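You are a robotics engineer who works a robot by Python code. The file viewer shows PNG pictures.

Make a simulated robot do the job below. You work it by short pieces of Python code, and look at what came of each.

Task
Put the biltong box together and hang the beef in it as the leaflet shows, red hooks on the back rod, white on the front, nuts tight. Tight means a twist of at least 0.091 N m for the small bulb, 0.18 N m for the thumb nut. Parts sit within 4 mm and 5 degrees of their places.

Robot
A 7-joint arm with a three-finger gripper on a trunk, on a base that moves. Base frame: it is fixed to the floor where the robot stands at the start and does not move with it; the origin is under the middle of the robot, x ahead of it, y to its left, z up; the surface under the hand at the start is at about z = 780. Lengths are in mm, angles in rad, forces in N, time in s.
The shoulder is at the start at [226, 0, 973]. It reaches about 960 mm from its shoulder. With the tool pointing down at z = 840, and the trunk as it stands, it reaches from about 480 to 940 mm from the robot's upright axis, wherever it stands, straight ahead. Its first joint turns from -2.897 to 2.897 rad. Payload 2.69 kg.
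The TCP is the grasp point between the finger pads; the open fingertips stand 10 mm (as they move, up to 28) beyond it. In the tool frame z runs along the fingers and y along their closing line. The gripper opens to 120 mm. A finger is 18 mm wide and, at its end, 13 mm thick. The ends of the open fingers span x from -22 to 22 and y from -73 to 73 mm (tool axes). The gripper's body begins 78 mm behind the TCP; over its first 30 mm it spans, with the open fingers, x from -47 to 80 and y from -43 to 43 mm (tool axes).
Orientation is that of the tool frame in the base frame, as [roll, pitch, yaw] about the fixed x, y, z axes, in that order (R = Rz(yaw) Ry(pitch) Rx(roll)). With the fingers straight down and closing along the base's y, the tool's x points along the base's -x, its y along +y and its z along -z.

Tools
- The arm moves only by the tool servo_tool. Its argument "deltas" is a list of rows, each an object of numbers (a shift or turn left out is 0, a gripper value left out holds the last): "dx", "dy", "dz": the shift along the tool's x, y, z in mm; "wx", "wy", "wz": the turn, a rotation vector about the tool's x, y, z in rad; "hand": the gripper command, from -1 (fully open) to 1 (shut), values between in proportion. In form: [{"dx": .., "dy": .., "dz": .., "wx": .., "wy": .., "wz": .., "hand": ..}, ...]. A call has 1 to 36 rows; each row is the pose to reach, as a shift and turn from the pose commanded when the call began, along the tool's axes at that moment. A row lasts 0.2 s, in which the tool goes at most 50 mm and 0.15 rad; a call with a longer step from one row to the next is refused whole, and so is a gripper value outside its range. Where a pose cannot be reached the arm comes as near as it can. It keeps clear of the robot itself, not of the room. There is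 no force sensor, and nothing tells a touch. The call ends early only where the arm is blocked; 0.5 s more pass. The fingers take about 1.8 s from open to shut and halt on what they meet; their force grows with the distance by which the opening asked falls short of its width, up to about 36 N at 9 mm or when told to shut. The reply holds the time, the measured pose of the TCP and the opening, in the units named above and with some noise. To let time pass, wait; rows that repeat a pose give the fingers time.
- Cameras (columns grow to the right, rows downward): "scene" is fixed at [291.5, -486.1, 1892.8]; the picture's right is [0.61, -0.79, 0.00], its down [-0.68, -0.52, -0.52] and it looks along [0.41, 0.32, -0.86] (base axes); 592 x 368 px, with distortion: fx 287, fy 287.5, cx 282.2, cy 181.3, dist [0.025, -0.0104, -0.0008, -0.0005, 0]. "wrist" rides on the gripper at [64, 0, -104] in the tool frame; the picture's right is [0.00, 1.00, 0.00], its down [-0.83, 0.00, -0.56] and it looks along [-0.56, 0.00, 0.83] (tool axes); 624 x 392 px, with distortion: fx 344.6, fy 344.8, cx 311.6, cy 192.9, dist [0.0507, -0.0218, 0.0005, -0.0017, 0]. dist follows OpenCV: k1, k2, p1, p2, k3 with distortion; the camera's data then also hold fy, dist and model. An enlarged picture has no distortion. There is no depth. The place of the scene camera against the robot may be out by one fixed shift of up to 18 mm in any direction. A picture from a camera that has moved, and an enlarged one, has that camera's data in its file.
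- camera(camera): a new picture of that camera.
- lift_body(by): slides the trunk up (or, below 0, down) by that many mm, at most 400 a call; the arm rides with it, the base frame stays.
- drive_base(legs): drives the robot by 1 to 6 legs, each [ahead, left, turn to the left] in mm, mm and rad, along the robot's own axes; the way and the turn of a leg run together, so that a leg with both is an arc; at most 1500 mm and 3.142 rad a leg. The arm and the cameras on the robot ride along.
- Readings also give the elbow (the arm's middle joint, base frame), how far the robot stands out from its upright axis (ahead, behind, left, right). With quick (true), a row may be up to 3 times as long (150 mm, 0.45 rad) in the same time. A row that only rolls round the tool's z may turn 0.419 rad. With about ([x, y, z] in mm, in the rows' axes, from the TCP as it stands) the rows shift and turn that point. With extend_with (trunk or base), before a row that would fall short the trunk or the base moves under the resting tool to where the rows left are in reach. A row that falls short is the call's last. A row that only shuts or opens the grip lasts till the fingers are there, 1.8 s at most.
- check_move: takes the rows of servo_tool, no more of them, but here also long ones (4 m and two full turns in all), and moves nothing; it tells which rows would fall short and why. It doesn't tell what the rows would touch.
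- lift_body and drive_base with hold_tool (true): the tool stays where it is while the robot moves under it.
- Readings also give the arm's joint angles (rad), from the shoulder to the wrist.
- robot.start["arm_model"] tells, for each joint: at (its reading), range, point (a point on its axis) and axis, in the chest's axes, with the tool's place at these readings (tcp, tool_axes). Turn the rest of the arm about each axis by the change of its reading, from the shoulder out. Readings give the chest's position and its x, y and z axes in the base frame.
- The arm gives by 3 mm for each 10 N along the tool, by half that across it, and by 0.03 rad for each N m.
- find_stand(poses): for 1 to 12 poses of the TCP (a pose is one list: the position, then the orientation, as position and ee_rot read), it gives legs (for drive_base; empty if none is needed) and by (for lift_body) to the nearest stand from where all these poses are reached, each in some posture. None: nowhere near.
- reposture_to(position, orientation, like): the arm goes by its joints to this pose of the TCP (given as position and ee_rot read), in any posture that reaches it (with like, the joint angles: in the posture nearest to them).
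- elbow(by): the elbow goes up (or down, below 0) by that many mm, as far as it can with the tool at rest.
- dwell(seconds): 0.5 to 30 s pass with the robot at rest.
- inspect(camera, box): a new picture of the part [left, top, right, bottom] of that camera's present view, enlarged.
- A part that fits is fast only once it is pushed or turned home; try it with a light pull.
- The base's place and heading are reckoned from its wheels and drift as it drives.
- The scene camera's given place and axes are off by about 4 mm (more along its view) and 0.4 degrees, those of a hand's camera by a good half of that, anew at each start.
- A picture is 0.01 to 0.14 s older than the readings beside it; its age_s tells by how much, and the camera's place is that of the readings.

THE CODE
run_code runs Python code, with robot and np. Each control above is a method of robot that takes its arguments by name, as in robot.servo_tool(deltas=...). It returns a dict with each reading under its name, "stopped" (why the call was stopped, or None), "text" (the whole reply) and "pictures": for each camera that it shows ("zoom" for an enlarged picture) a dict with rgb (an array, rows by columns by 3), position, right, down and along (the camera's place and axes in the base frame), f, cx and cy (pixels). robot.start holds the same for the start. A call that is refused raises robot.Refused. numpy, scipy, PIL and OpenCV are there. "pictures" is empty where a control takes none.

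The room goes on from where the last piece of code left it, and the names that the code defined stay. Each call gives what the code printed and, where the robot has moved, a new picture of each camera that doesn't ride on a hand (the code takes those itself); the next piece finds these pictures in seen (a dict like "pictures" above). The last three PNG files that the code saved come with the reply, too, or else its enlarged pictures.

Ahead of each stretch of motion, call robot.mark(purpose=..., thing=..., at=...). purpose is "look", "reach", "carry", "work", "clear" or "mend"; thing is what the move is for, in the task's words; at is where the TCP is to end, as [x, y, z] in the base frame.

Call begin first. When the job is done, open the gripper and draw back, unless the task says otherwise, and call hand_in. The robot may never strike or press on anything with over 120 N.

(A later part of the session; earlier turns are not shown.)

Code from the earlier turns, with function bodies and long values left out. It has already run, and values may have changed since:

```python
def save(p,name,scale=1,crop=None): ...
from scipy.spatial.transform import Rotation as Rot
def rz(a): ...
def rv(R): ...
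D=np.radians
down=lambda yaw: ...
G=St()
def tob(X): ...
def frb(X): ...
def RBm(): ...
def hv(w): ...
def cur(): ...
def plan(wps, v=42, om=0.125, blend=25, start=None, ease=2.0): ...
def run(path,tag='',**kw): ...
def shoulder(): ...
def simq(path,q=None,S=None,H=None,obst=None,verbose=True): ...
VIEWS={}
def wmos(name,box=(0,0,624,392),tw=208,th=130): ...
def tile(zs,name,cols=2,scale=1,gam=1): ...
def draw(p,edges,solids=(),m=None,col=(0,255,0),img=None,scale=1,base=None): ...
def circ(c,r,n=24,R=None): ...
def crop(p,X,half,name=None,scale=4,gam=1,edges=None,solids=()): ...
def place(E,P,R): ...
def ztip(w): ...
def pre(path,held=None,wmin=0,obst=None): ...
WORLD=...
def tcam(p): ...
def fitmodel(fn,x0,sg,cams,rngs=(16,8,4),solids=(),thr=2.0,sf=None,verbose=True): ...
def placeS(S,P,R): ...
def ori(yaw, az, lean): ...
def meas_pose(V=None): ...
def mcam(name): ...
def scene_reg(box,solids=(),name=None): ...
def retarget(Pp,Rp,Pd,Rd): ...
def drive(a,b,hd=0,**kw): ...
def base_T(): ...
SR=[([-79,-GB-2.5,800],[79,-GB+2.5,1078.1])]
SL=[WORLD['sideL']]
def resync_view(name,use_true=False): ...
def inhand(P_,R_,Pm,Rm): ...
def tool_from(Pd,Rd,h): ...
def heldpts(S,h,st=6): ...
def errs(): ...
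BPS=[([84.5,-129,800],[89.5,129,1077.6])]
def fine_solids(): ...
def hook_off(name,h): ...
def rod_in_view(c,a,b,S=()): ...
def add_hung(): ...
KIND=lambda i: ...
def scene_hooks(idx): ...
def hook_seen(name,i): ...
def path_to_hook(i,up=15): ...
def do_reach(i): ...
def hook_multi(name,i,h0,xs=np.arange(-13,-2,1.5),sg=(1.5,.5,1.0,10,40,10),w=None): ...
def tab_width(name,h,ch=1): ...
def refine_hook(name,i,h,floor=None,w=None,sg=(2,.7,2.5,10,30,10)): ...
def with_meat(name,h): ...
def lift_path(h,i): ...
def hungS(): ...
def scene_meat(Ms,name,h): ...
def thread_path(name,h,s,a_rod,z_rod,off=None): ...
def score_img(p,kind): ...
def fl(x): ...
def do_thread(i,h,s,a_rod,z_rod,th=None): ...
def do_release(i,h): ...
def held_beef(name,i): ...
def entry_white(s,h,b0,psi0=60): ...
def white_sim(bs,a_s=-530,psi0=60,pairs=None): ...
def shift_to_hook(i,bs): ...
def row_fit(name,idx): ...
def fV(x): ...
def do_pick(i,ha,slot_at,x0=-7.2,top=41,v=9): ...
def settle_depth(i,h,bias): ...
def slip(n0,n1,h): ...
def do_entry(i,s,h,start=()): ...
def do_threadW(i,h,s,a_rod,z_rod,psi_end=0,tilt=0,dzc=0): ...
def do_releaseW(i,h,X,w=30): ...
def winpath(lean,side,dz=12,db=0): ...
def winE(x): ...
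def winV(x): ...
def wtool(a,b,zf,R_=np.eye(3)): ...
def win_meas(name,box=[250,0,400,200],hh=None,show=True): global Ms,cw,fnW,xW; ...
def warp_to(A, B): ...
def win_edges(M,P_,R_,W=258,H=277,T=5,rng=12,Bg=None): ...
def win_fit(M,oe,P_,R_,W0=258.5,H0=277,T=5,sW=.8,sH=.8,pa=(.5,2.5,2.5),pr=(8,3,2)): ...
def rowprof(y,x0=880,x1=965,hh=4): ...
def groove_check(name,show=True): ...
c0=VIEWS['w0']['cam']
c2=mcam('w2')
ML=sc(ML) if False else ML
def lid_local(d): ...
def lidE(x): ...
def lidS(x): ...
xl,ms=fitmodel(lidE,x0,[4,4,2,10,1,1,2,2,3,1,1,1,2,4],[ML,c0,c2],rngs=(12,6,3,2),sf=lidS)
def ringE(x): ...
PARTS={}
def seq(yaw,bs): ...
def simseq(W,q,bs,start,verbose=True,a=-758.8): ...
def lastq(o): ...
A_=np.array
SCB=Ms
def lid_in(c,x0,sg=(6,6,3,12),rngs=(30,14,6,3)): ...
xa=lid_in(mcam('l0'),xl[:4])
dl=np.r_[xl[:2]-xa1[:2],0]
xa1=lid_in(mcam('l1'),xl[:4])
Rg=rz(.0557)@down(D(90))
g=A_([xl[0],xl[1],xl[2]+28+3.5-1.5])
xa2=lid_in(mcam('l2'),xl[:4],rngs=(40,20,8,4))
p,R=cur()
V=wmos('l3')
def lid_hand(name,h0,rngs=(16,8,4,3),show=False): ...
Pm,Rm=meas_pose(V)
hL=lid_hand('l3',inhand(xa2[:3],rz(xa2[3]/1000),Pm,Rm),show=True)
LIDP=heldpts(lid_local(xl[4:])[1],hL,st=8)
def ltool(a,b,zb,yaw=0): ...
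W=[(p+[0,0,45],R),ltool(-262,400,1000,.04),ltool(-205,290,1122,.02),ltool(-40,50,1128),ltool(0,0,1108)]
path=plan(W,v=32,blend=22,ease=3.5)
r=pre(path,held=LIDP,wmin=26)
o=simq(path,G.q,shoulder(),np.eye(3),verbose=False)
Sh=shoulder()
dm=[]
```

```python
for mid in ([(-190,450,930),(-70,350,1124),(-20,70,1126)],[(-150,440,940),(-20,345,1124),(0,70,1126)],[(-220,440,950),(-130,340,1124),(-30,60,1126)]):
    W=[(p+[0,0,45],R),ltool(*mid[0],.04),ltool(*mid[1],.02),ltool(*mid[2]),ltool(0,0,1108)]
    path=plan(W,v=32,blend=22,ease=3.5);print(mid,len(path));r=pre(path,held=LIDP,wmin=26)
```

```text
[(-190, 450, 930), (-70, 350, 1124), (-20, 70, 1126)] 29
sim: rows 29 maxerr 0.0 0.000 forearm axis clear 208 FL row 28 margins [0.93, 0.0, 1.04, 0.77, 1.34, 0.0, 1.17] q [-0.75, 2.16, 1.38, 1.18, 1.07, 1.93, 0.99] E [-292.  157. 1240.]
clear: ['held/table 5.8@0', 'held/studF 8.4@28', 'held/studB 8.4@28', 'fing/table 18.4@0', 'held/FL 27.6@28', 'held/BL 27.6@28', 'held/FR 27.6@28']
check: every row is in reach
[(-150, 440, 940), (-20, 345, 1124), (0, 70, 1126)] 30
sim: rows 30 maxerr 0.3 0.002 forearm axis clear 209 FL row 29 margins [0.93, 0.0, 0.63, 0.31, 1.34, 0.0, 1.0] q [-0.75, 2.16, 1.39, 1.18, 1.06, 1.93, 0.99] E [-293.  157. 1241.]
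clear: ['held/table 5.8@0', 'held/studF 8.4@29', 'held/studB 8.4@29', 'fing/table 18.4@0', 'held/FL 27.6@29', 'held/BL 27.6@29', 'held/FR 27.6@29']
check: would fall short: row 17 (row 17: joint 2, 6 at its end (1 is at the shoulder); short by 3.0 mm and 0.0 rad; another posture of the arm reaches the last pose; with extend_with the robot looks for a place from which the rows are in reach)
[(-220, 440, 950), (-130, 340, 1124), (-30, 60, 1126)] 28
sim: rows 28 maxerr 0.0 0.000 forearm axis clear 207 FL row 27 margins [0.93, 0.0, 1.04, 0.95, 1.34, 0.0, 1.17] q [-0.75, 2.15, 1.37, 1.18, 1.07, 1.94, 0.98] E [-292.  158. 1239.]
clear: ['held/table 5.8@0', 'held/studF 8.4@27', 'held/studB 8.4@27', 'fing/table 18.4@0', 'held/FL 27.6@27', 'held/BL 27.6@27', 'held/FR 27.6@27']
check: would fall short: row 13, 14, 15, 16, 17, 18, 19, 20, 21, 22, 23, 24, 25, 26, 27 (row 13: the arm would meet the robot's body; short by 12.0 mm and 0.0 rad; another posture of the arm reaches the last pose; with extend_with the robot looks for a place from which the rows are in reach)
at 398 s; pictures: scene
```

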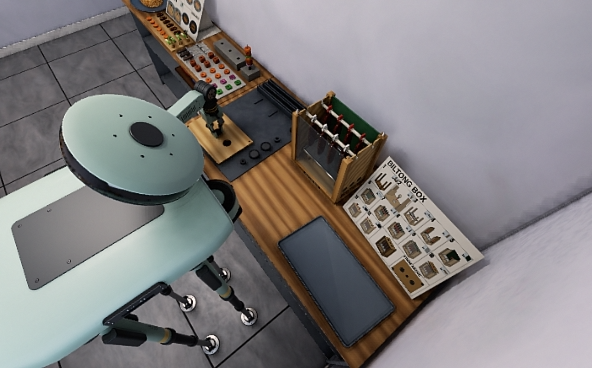

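```python
W=[(p+[0,0,45],R),ltool(-185,450,930,.04),ltool(-65,350,1122,.02),ltool(-15,70,1124),ltool(0,0,1106)]
path=plan(W,v=32,blend=22,ease=3.5);r=pre(path,held=LIDP,wmin=26);assert 'every row' in r['text']
robot.mark(purpose='carry',thing='lid',at=frb(ltool(0,0,1080.4)[0]).tolist())
assert run(path,'carry');V=wmos('l4');hL=lid_hand('l4',hL,show=True)
Pm,Rm=meas_pose(V);Pl,Rl=Pm+Rm@hL[0],Rm@hL[1];print('kin lid',Pl,rv(Rl)*1000)
E0,S0=lid_local(xl[4:]);Ms=scene_reg([270,50,400,215],SR+SL+BPS+hungS()+placeS(S0,Pl,Rl));save(draw(Ms,place(E0,Pl,Rl),placeS(S0,Pl,Rl)),'s.png',1.3,crop=(100,200,900,1100))
```

```text
sim: rows 29 maxerr 0.0 0.000 forearm axis clear 208 FL row 28 margins [0.93, 0.0, 1.04, 0.75, 1.34, 0.0, 1.17] q [-0.75, 2.16, 1.38, 1.19, 1.06, 1.93, 0.98] E [-293.  158. 1240.]
clear: ['held/table 5.8@0', 'held/studF 6.4@28', 'held/studB 6.4@28', 'fing/table 18.4@0', 'held/FL 25.6@28', 'held/BL 25.6@28', 'held/FR 25.6@28']
check: every row is in reach
carry t=403.9 tcp(box) [  -0.    -0.7 1147.7] err [ 0.1 -0.4  1.6] rerr(mrad) [-3.9 -2.  -4.4] w=27.5 q=[-0.74, 2.15, 1.36, 1.18, 1.08, 1.94, 0.98] E [-293.  156. 1236.] chestz 1040 stop=None
fit [210] [0.2] [0.078, -0.021, 0.06, -0.837, -0.646, 0.123] sd [0.052, 0.052, 0.042, 0.72, 0.411, 0.65]
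lid in tool [-0.2 -0.1 31.2] [-3.4  1.2 -3.4]
kin lid [   0.5   -1.  1116.5] [-2.7 -1.8 -2.8]
reg n=378 med=0.31 in=0.85 x=[ 0.1 -0.2 -0.1 -0.1 -0.1  0.3] sd=[0.5 0.5 0.5 0.5 0.5 0.5]
 scene shift px [-0.2 -0.2]
at 404 s; pictures: scene, w.png, s.png
```

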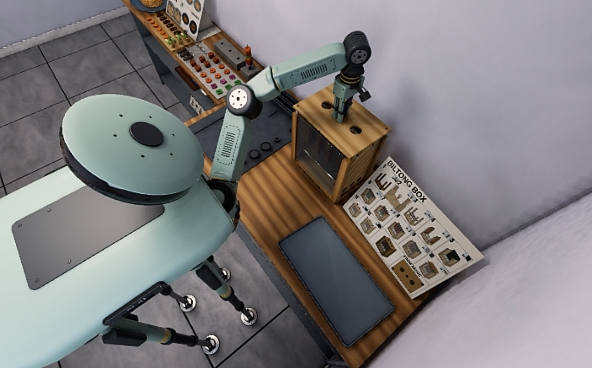

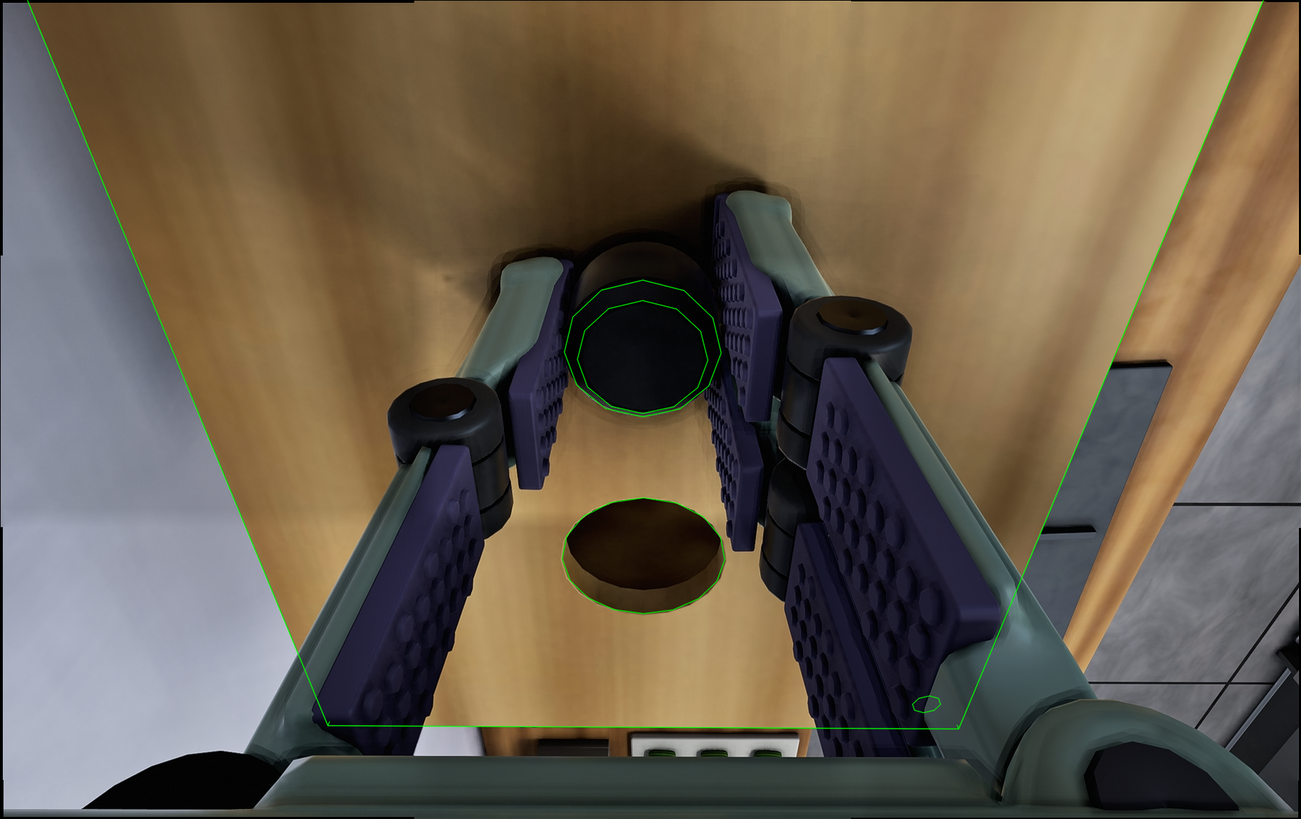

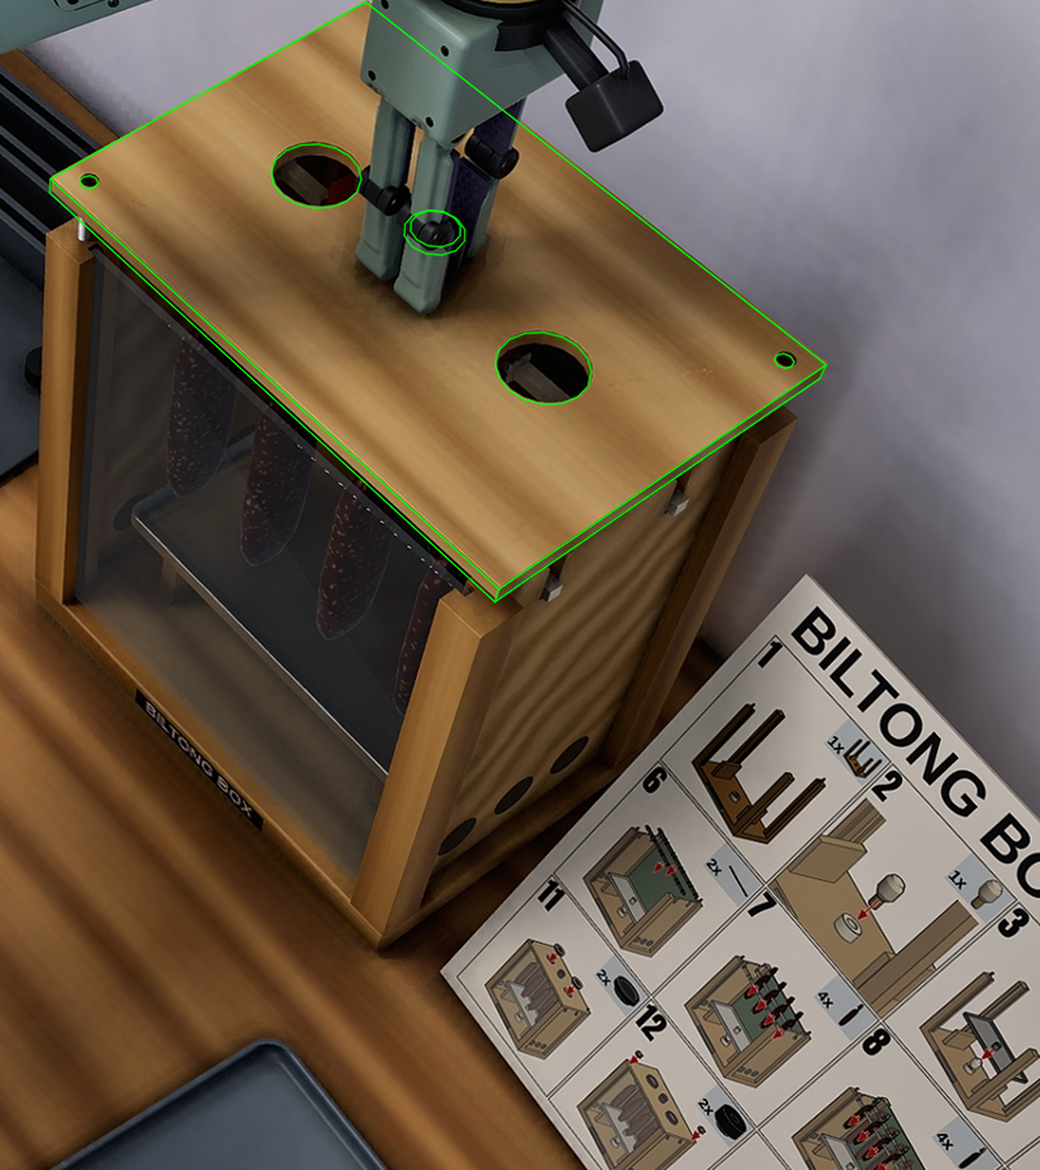

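```python
def lid_scene(Pl,Rl,sg=(1.5,1.5,.8,3,3,5),rngs=(5,3,2)):
    E1=E0[:12+48]
    pz=lambda x:(Pl+x[:3],Rot.from_rotvec(np.array(x[3:6])/1000).as_matrix()@Rl)
    hand=[([-35,-40,1118],[35,40,1400])]
    x,ms=fitmodel(lambda x:place(E1,*pz(x)),np.zeros(6),sg,[Ms],rngs=rngs,solids=hand,sf=lambda x:placeS(S0,*pz(x)),thr=1.5)
    P,R=pz(x);print('lid',np.round(P,2).tolist(),np.round(rv(R)*1000,1).tolist(),'holes-studs',[np.round((P+R@[s*87,-s*137.1,-9])-[s*87,-s*137.1,1099.4],2).tolist() for s in(-1,1)]);return P,R
lid_scene(Pl+[0,0,1],Rl);lid_scene(Pl+[0,0,1],Rl,sg=(3,3,3,8,8,8));Pf,Rf=lid_scene(Pl+[0,0,1],Rl,sg=(1.5,1.5,.1,2,2,5))
st=[e for s in(-1,1) for z in(1080.4,1099.4) for e in circ([s*87,-s*137.1,z],3,10)]
tile([draw(crop(M_,[s*87,-s*137.1,1098],36,scale=7,gam=.7),st+(place(E0,Pf,Rf) if M_ is Ms else [])) for M_ in(SCB,Ms) for s in(-1,1)],'s.png')
```

```text
fit [288] [0.22] [0.348, -0.158, 0.204, -0.744, -0.474, -1.18] sd [0.391, 0.271, 0.486, 1.342, 1.604, 1.245]
lid [0.85, -1.13, 1117.75] [-3.4, -2.2, -4.0] holes-studs [[1.42, -0.82, 8.69], [0.32, -1.51, 10.01]]
fit [288] [0.22] [0.213, -0.251, 0.375, -1.164, -0.473, -1.473] sd [0.551, 0.376, 0.688, 1.692, 1.975, 1.353]
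lid [0.71, -1.23, 1117.92] [-3.8, -2.2, -4.3] holes-studs [[1.32, -0.89, 8.8], [0.15, -1.63, 10.24]]
fit [288] [0.22] [0.504, -0.054, 0.008, -0.392, -0.47, -0.954] sd [0.13, 0.105, 0.099, 1.056, 1.325, 1.163]
lid [1.0, -1.03, 1117.55] [-3.1, -2.2, -3.8] holes-studs [[1.54, -0.73, 8.54], [0.51, -1.38, 9.76]]
at 404 s; pictures: s.png
```

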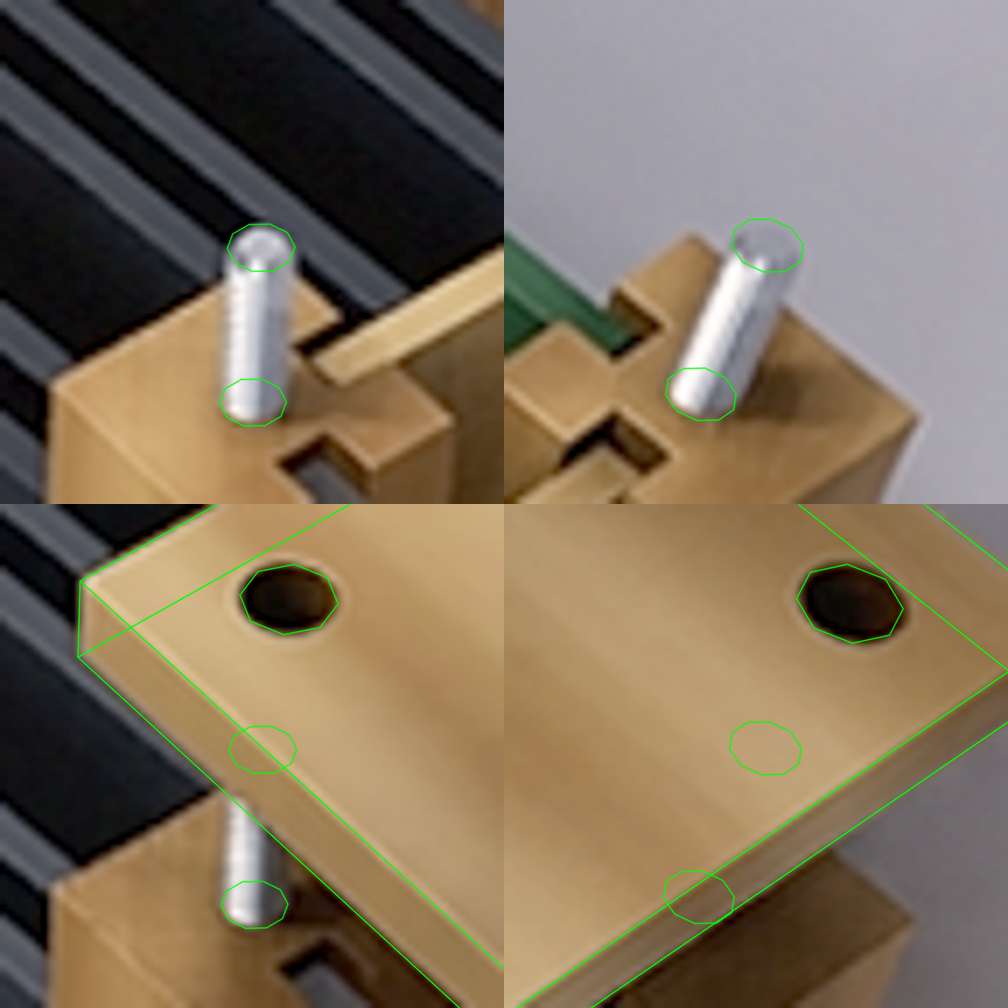

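```python
Pf,Rf=lid_scene(Pl+[0,0,1],Rl)
t1=retarget(Pf,Rf,A_([0,0,1102.5+9]),np.eye(3));t2=retarget(Pf,Rf,A_([0,0,1093.5+9]),np.eye(3))
path=plan([t1,t2],v=3.5,blend=1,ease=1.5);print(len(path));assert run(path,'ease');V=wmos('l5');hL2=lid_hand('l5',hL)
Pm,Rm=meas_pose(V);Pl,Rl=Pm+Rm@hL2[0],Rm@hL2[1];Ms=scene_reg([270,50,400,215],SR+SL+BPS+hungS()+placeS(S0,Pl,Rl));Pf,Rf=lid_scene(Pl+[0,0,1],Rl)
tile([crop(Ms,[s*87,-s*137.1,1098],36,scale=7,gam=.7) for s in(-1,1)],'s.png')
```

```text
fit [288] [0.22] [0.348, -0.158, 0.204, -0.744, -0.474, -1.18] sd [0.391, 0.271, 0.486, 1.342, 1.604, 1.245]
lid [0.85, -1.13, 1117.75] [-3.4, -2.2, -4.0] holes-studs [[1.42, -0.82, 8.69], [0.32, -1.51, 10.01]]
6
ease t=405.4 tcp(box) [  -0.6    0.9 1133.1] err [0.3 0.1 2.2] rerr(mrad) [-1.3  2.9  3.6] w=27.5 q=[-0.76, 2.13, 1.37, 1.22, 1.08, 1.92, 0.96] E [-289.  165. 1229.] chestz 1040 stop=None
fit [210] [0.2] [0.014, 0.014, -0.002, 0.244, -0.108, 0.008] sd [0.052, 0.054, 0.042, 0.745, 0.41, 0.655]
lid in tool [-0.2 -0.  31.2] [-3.1  1.1 -3.3]
reg n=354 med=0.30 in=0.86 x=[ 0.1 -0.1 -0.2 -0.2 -0.1  0.3] sd=[0.5 0.5 0.5 0.5 0.5 0.5]
 scene shift px [-0.1 -0.3]
fit [287] [0.18] [0.476, -0.702, 0.108, -0.391, -0.384, -1.836] sd [0.386, 0.27, 0.489, 1.375, 1.638, 1.26]
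lid [0.15, 0.48, 1103.37] [2.3, 4.9, 5.4] holes-studs [[-0.62, 0.03, -4.29], [0.84, 0.97, -5.77]]
at 405 s; pictures: scene, s.png
```

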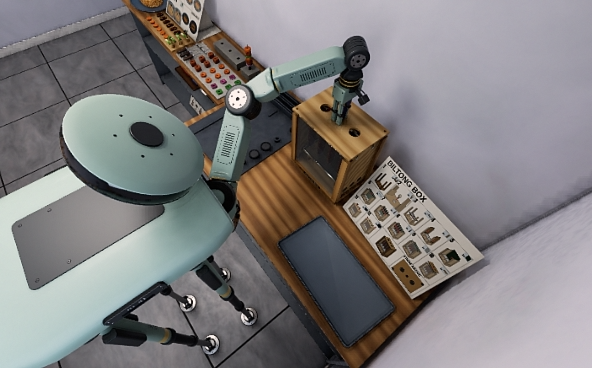

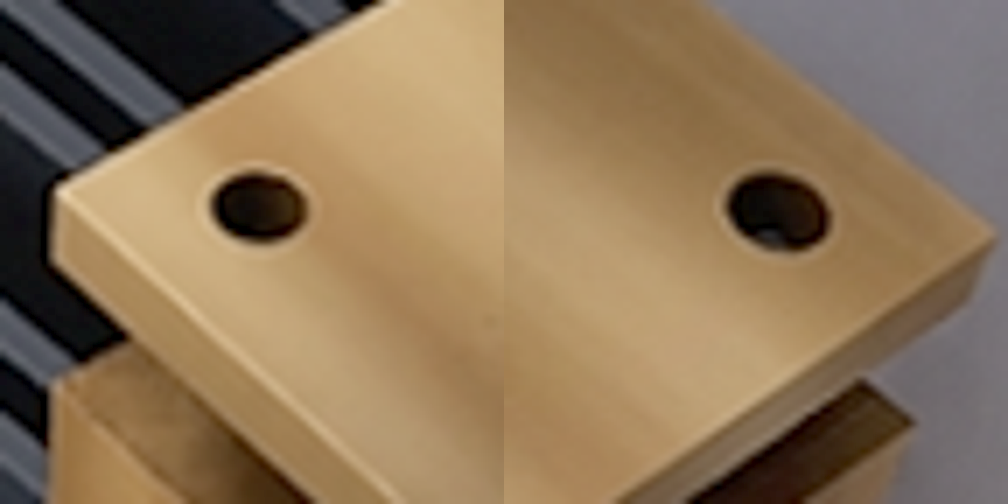

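```python
t=retarget(Pf,Rot.from_rotvec(rv(Rf)*.6).as_matrix(),A_([0,.1,1089.4-2.0]),np.eye(3))
path=plan([t],v=5,ease=2);assert run(path,'seat');V=wmos('l6');hL2=lid_hand('l6',hL)
Pm,Rm=meas_pose(V);Pl,Rl=Pm+Rm@hL2[0],Rm@hL2[1];Ms=scene_reg([270,50,400,215],SR+SL+BPS+hungS()+placeS(S0,Pl,Rl));Pf,Rf=lid_scene(Pl+[0,0,1],Rl)
tile([crop(Ms,X_,36,scale=7,gam=.7) for X_ in([-87,137,1088],[87,-137,1088],[-87,-137,1085],[0,-150,1080])],'s.png')
```

```text
seat t=406.6 tcp(box) [   0.3    1.  1119. ] err [1.4 0.6 4.1] rerr(mrad) [1.1 2.6 4.8] w=27.5 q=[-0.78, 2.11, 1.37, 1.27, 1.09, 1.9, 0.94] E [-294.  170. 1224.] chestz 1040 stop=None
fit [213] [0.25] [0.031, -0.017, -0.029, 2.67, 3.342, -0.072] sd [0.054, 0.054, 0.043, 0.752, 0.425, 0.658]
lid in tool [-0.2 -0.1 31.1] [-0.7  4.6 -3.4]
reg n=343 med=0.31 in=0.83 x=[ 0.2 -0.1 -0.1 -0.2 -0.1  0.3] sd=[0.5 0.5 0.6 0.5 0.5 0.5]
 scene shift px [-0.2 -0.1]
fit [279] [0.26] [0.392, -0.509, -0.039, -0.759, -0.336, -1.192] sd [0.404, 0.281, 0.52, 1.436, 1.691, 1.317]
lid [0.14, 0.19, 1088.63] [-0.4, 0.3, 5.4] holes-studs [[-0.6, -0.29, -19.8], [0.87, 0.65, -19.74]]
at 407 s; pictures: scene, s.png
```

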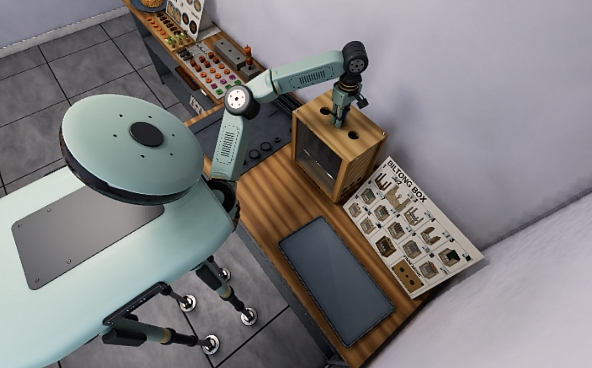

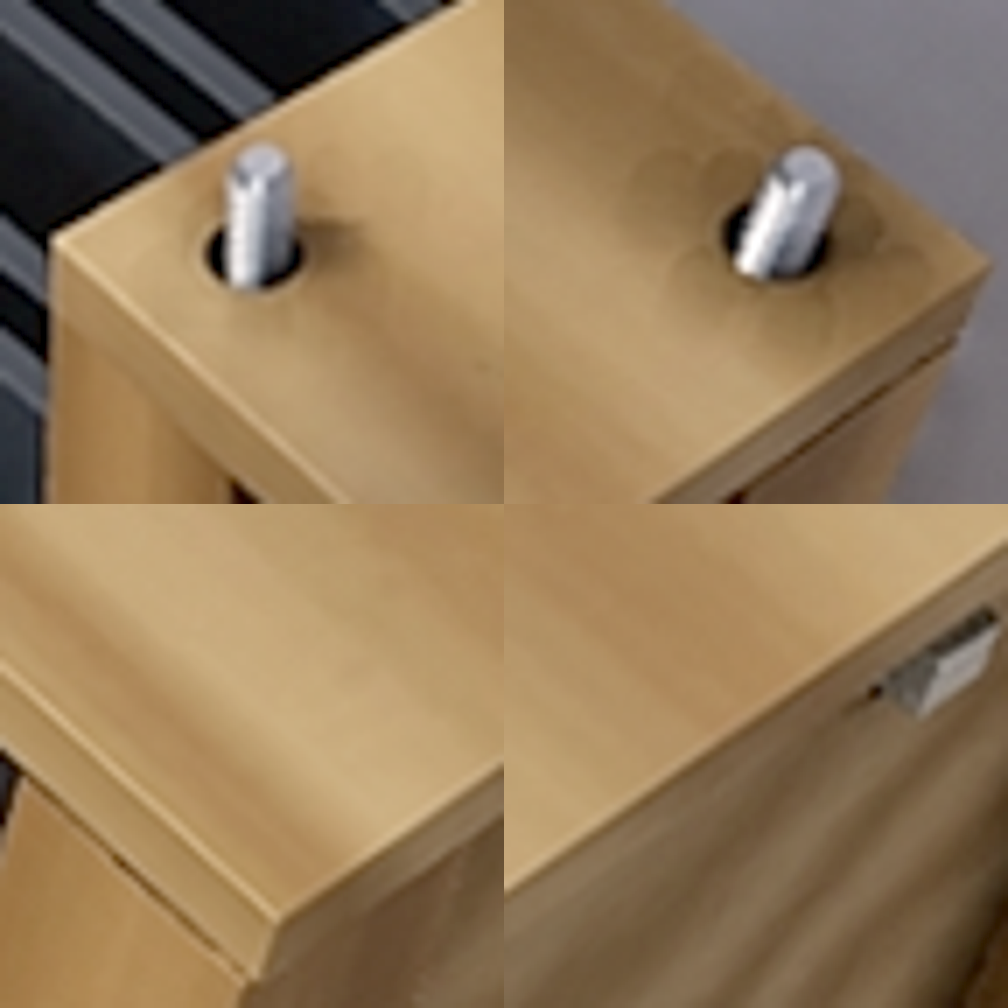

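```python
LIDP_,LIDR_=A_([.14,.19,1088.8]),rz(.0054)
WORLD['lid']=([-100,-150,1080],[100,150,1088.9]);WORLD['lknob']=([-14,-14,1088],[14,14,1114.4])
ML2=scene_reg([215,125,300,185],SR+SL+BPS+hungS()) if False else ML
for nm,x0 in (('v1',[-226,270,798.5,25,20]),('v2',[-156,274,798.5,25,20]),('n2',[9.5,282.5,798.3,13,4.2])):
    cams={'v1':[ML,c0,c2],'v2':[ML,c2],'n2':[c0,c2]}[nm]
    x,ms=fitmodel(ringE,x0,[3,3,1.5,.3,.4],cams,rngs=(6,4,3,2),thr=1.2);PARTS[nm]=x
ims=[]
for nm in('v1','v2'):
    x=PARTS[nm];E=ringE(x)+circ(x[:3]-[0,0,6],x[3],20)+circ([x[0],x[1],782.5],20.7,20)
    ims+=[draw(crop(ML,x[:3]-[0,0,6],50,scale=5,gam=.3),E),crop(ML,x[:3]-[0,0,6],50,scale=5,gam=.25),draw(crop(c2,x[:3]-[0,0,6],84,scale=3,gam=.3),E)]
tile(ims,'s.png',cols=3)
```

```text
fit [76, 69, 51] [0.46, 0.57, 0.49] [-225.271, 269.462, 799.156, 25.058, 19.268] sd [0.14, 0.127, 0.176, 0.113, 0.105]
fit [64, 78] [0.7, 0.26] [-154.313, 273.491, 798.977, 24.744, 20.004] sd [0.156, 0.152, 0.206, 0.108, 0.111]
fit [23, 16] [0.7, 0.52] [9.39, 282.101, 798.663, 13.176, 4.319] sd [0.202, 0.635, 0.94, 0.186, 0.267]
at 407 s; pictures: s.png
```

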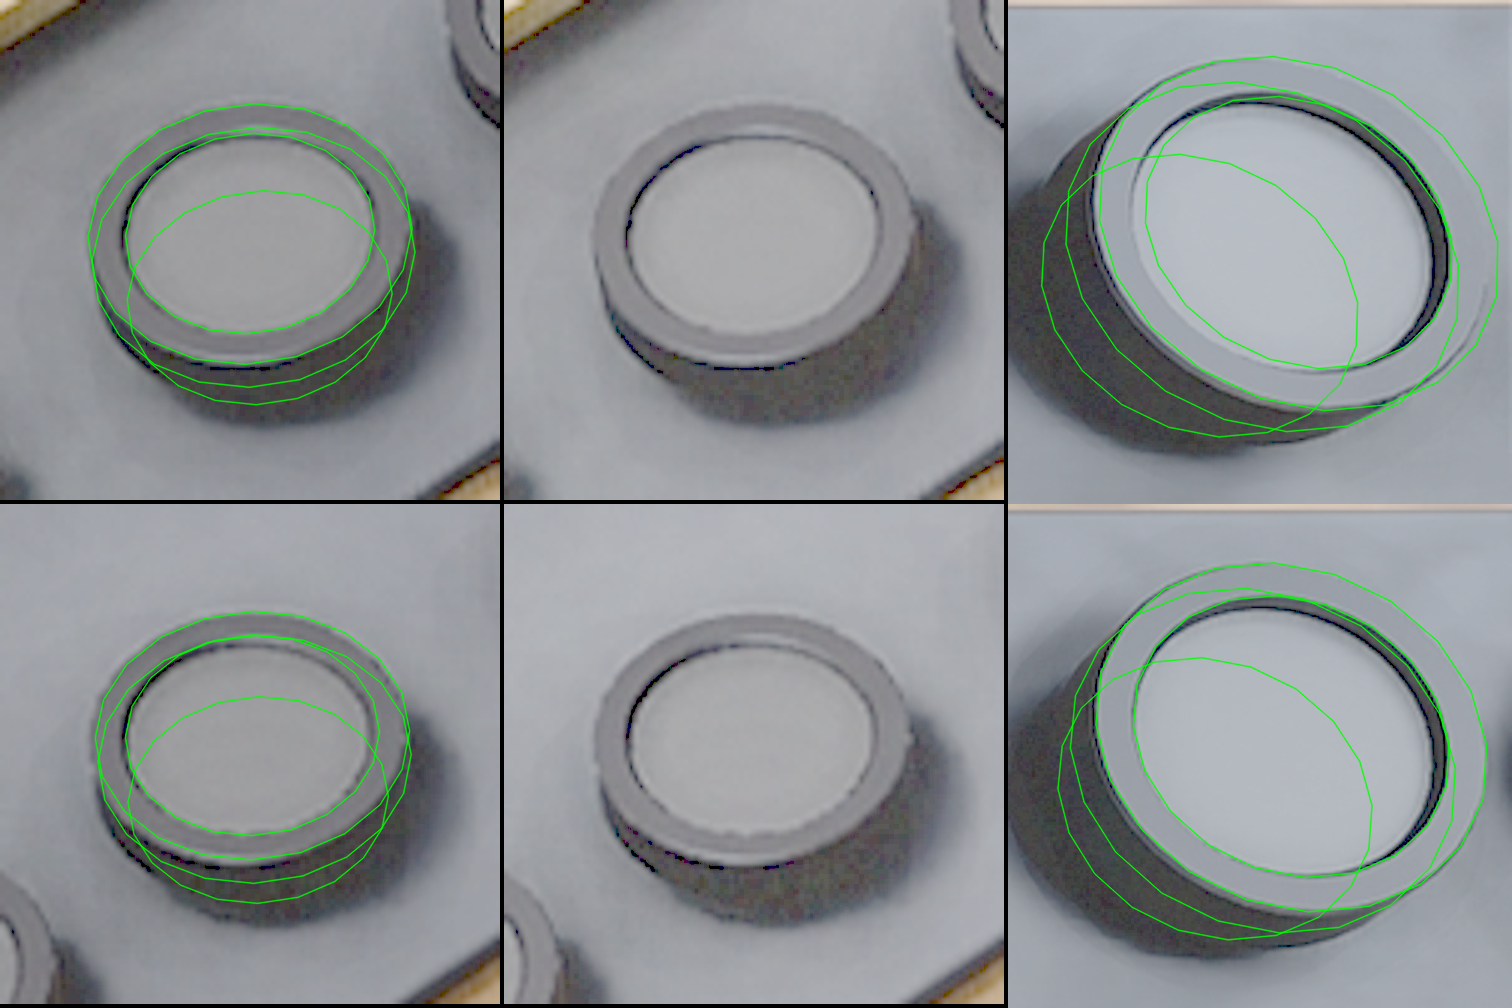

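```python
print([(w,round(float(ztip(w)),1)) for w in (0,26,40,50,60,66,80)])
for k in('v1','v2'): x=PARTS[k];WORLD[k]=([x[0]-25,x[1]-25,782],[x[0]+25,x[1]+25,799])
for k in('n1','n2'): x=PARTS[k];WORLD[k]=([x[0]-13,x[1]-13,782],[x[0]+13,x[1]+13,799])
p,R=cur();x=PARTS['v2'];Rv=down(D(180));g=A_([x[0],x[1],799-4+ztip(64)-1.5])
W=[(p+[0,0,36],R,44),(A_([-95,215,1165.]),down(D(130)),56),(A_([-150,272,1040.]),down(D(160)),64),(g+[0,0,50],Rv,64),(g,Rv,64)]
h0=G.h;G.h=hv(42);path=[(p,R,hv(42))]+plan(W,v=40,blend=18,ease=3);G.h=h0
r=pre(path,wmin=42);print(len(path))
```

```text
[(0, 28.0), (26, 28.0), (40, 27.6), (50, 26.8), (60, 25.7), (66, 24.8), (80, 22.3)]
sim: rows 21 maxerr 0.1 0.000 forearm axis clear 135 FL row 20 margins [1.25, 0.0, 0.84, 0.67, 1.51, 0.04, 2.03] q [-1.59, 1.84, 1.72, 1.89, 1.35, 1.35, -0.26] E [-504.  330. 1126.]
clear: ['fing/lid -1.6@0', 'fing/lknob 4.5@3', 'fing/v2 7.0@20', 'fing/table 10.5@20', 'fing/tab6 12.8@0', 'fing/tab5 13.2@0', 'knuck/lknob 19.7@0']
check: would fall short: row 9, 10 (row 9: the arm would meet the robot's body; short by 10.0 mm and 0.035 rad; another posture of the arm reaches the last pose; with extend_with the robot looks for a place from which the rows are in reach)
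21
at 407 s; pictures: scene
```

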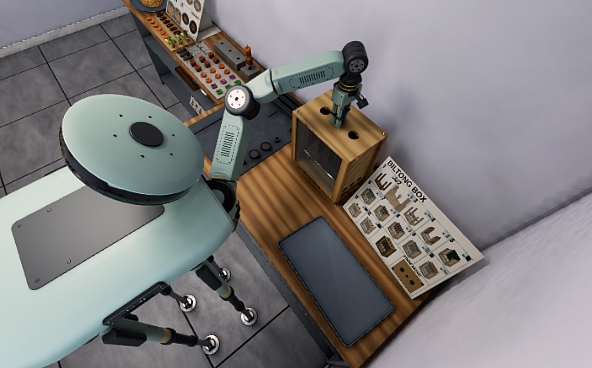

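```python
def rel_path(wo,W,lift=1.5,**kw):
    p,R=cur();h0=G.h;p1=p+[0,0,lift];G.h=hv(wo)
    path=([(p1,R,h0)] if lift else [])+[(p1,R,hv(wo))]+plan(W,start=(p1,R),**kw);G.h=h0;return path
W=[(p+[0,0,42],R,44),(A_([-65,215,1160.]),ori(130,205,12),56),(A_([-135,272,1030.]),ori(160,205,6),64),(g+[0,0,50],Rv,64),(g,Rv,64)]
path=rel_path(42,W,v=40,blend=18,ease=3);r=pre(path[1:],wmin=42);print(len(path))
```

```text
sim: rows 21 maxerr 0.1 0.000 forearm axis clear 134 FL row 17 margins [1.24, 0.0, 0.85, 0.67, 1.5, 0.07, 2.03] q [-1.59, 1.83, 1.71, 1.89, 1.37, 1.36, -0.26] E [-505.  332. 1122.]
clear: ['fing/lid -1.1@0', 'fing/lknob 5.9@0', 'fing/v2 7.0@20', 'fing/table 10.5@20', 'fing/tab6 13.2@0', 'fing/tab5 13.7@0', 'knuck/lknob 20.1@0']
check: every row is in reach
22
at 407 s; pictures: scene
```

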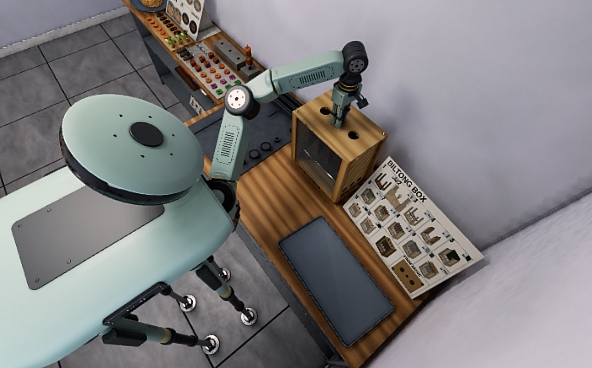

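```python
robot.mark(purpose='clear',thing='lid',at=frb(W[0][0]).tolist())
assert run(path[:2],'release')
robot.mark(purpose='reach',thing='vent',at=frb(g).tolist())
assert run(path[2:],'reach');V=wmos('v2a');save(V,'w.png',.8)
Ms=scene_reg([235,70,400,215],SR+SL+BPS+hungS()+placeS(S0,LIDP_,LIDR_));Pf,Rf=lid_scene(LIDP_,LIDR_);SCL=Ms
tile([crop(Ms,x[:3],70,scale=6,gam=.4)],'s.png',cols=1)
```

```text
release t=407.5 tcp(box) [   0.2    1.  1119. ] err [1.3 0.6 2.6] rerr(mrad) [-7.9 -2.3 -3.2] w=42.3 q=[-0.78, 2.11, 1.36, 1.27, 1.09, 1.89, 0.95] E [-295.  177. 1226.] chestz 1040 stop=None
reach t=411.9 tcp(box) [-152.5  273.4  819.8] err [ 1.8 -0.1  1.1] rerr(mrad) [-0.6 -6.   2.3] w=63.5 q=[-1.6, 1.65, 1.57, 1.89, 1.49, 1.54, -0.29] E [-510.  341. 1060.] chestz 1036 stop=None
reg n=339 med=0.29 in=0.88 x=[ 0.1 -0.2 -0.  -0.2 -0.   0.4] sd=[0.5 0.5 0.6 0.5 0.5 0.5]
 scene shift px [ 0.  -0.3]
fit [271] [0.23] [-0.15, -0.242, -0.143, -1.56, -0.694, -2.885] sd [0.404, 0.285, 0.524, 1.447, 1.672, 1.301]
lid [-0.01, -0.05, 1088.66] [-1.6, -0.7, 2.5] holes-studs [[-0.35, -0.29, -20.02], [0.34, 0.15, -19.47]]
at 412 s; pictures: scene, w.png, s.png
```

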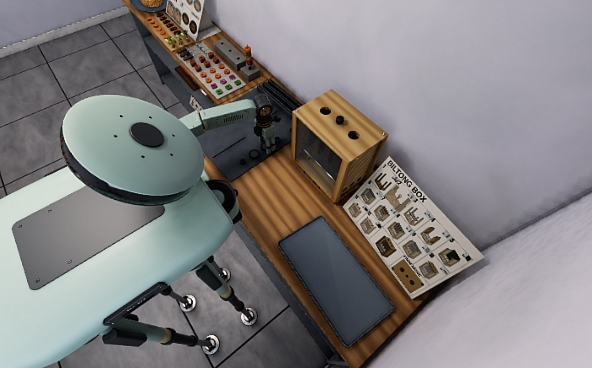

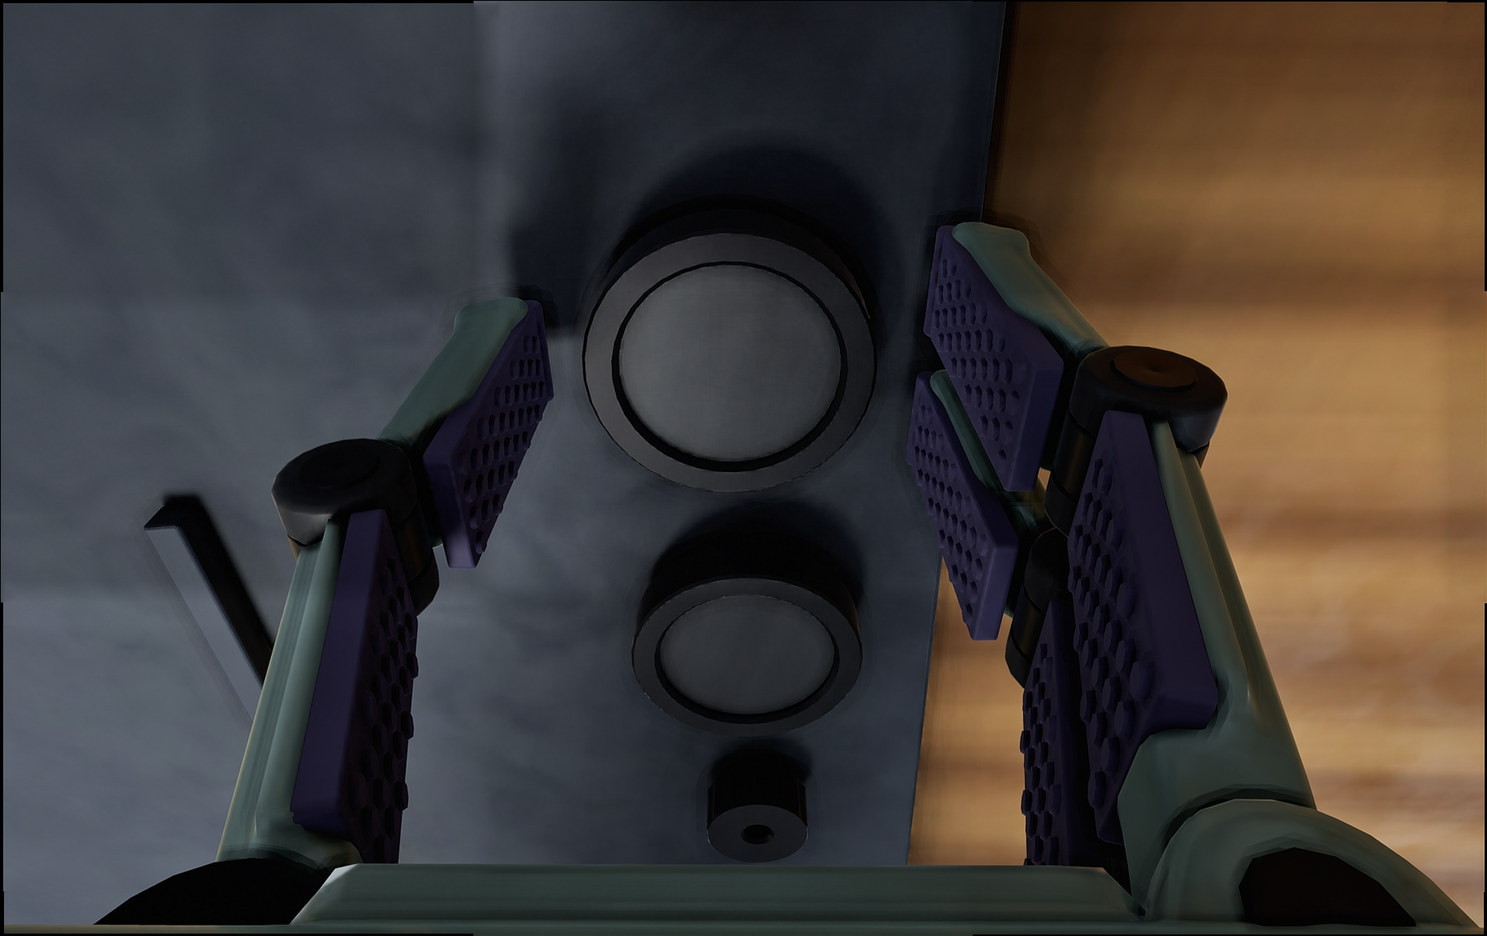

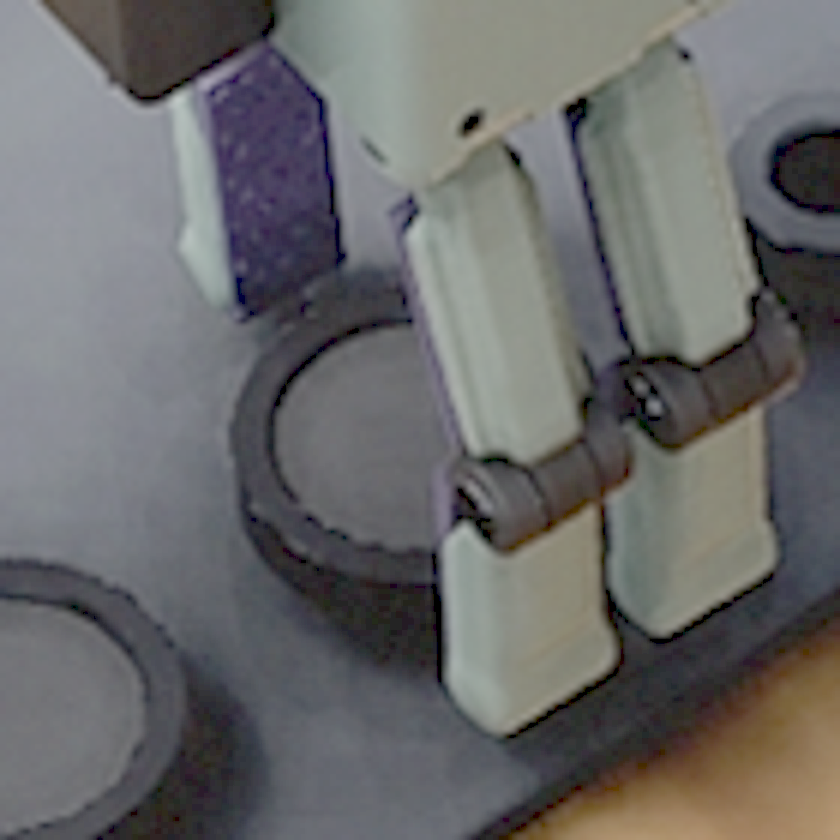

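```python
def ring_in(c,x0,sg=(3,3,2,.2,.3),rngs=(20,10,5,3),thr=1.2):
    fn=lambda x:circ(x[:3],x[3],36)+circ(x[:3],x[4],28 if x[4]>8 else 14)
    x,ms=fitmodel(fn,x0,sg,[c],rngs=rngs,thr=thr);return x
cv=mcam('v2a');Pm,Rm=meas_pose(VIEWS['v2a'])
xv=ring_in(cv,[-154.3,273.5,799,24.9,20]);xv1=ring_in(cv,[-225.3,269.5,799,24.9,20]);xn1=ring_in(cv,[-290.3,266.1,798.7,13,4.2],rngs=(12,6,3))
print('in tool',Rm.T@(xv[:3]-Pm),Pm)
ims=[]
for x_ in(xv,xv1):
    E=ringE(x_)+circ(x_[:3]-[0,0,8],x_[3],36)+circ([x_[0],x_[1],782.5],20.7,36)
    q=crop(cv,x_[:3]-[0,0,6],230,scale=1.6,gam=.3);ims+=[q,draw(q,E)]
tile(ims,'s.png',cols=2)
q=crop(cv,xn1[:3]-[0,0,6],100,scale=4,gam=.3);tile([q,draw(q,ringE(xn1)+circ(xn1[:3]-[0,0,10],13,24)+circ(xn1[:3]-[0,0,16],8,24))],'w.png')
```

```text
fit [142] [0.35] [-155.798, 273.75, 797.437, 24.723, 20.216] sd [0.431, 0.034, 0.822, 0.159, 0.137]
fit [123] [0.18] [-226.427, 269.806, 797.39, 24.708, 20.223] sd [0.867, 0.047, 0.803, 0.155, 0.134]
fit [99] [0.1] [-289.943, 266.177, 797.595, 12.891, 4.364] sd [1.789, 0.081, 1.131, 0.119, 0.093]
in tool [-3.5 -1.  23.4] [-152.5  272.7  820.9]
at 412 s; pictures: s.png, w.png
```

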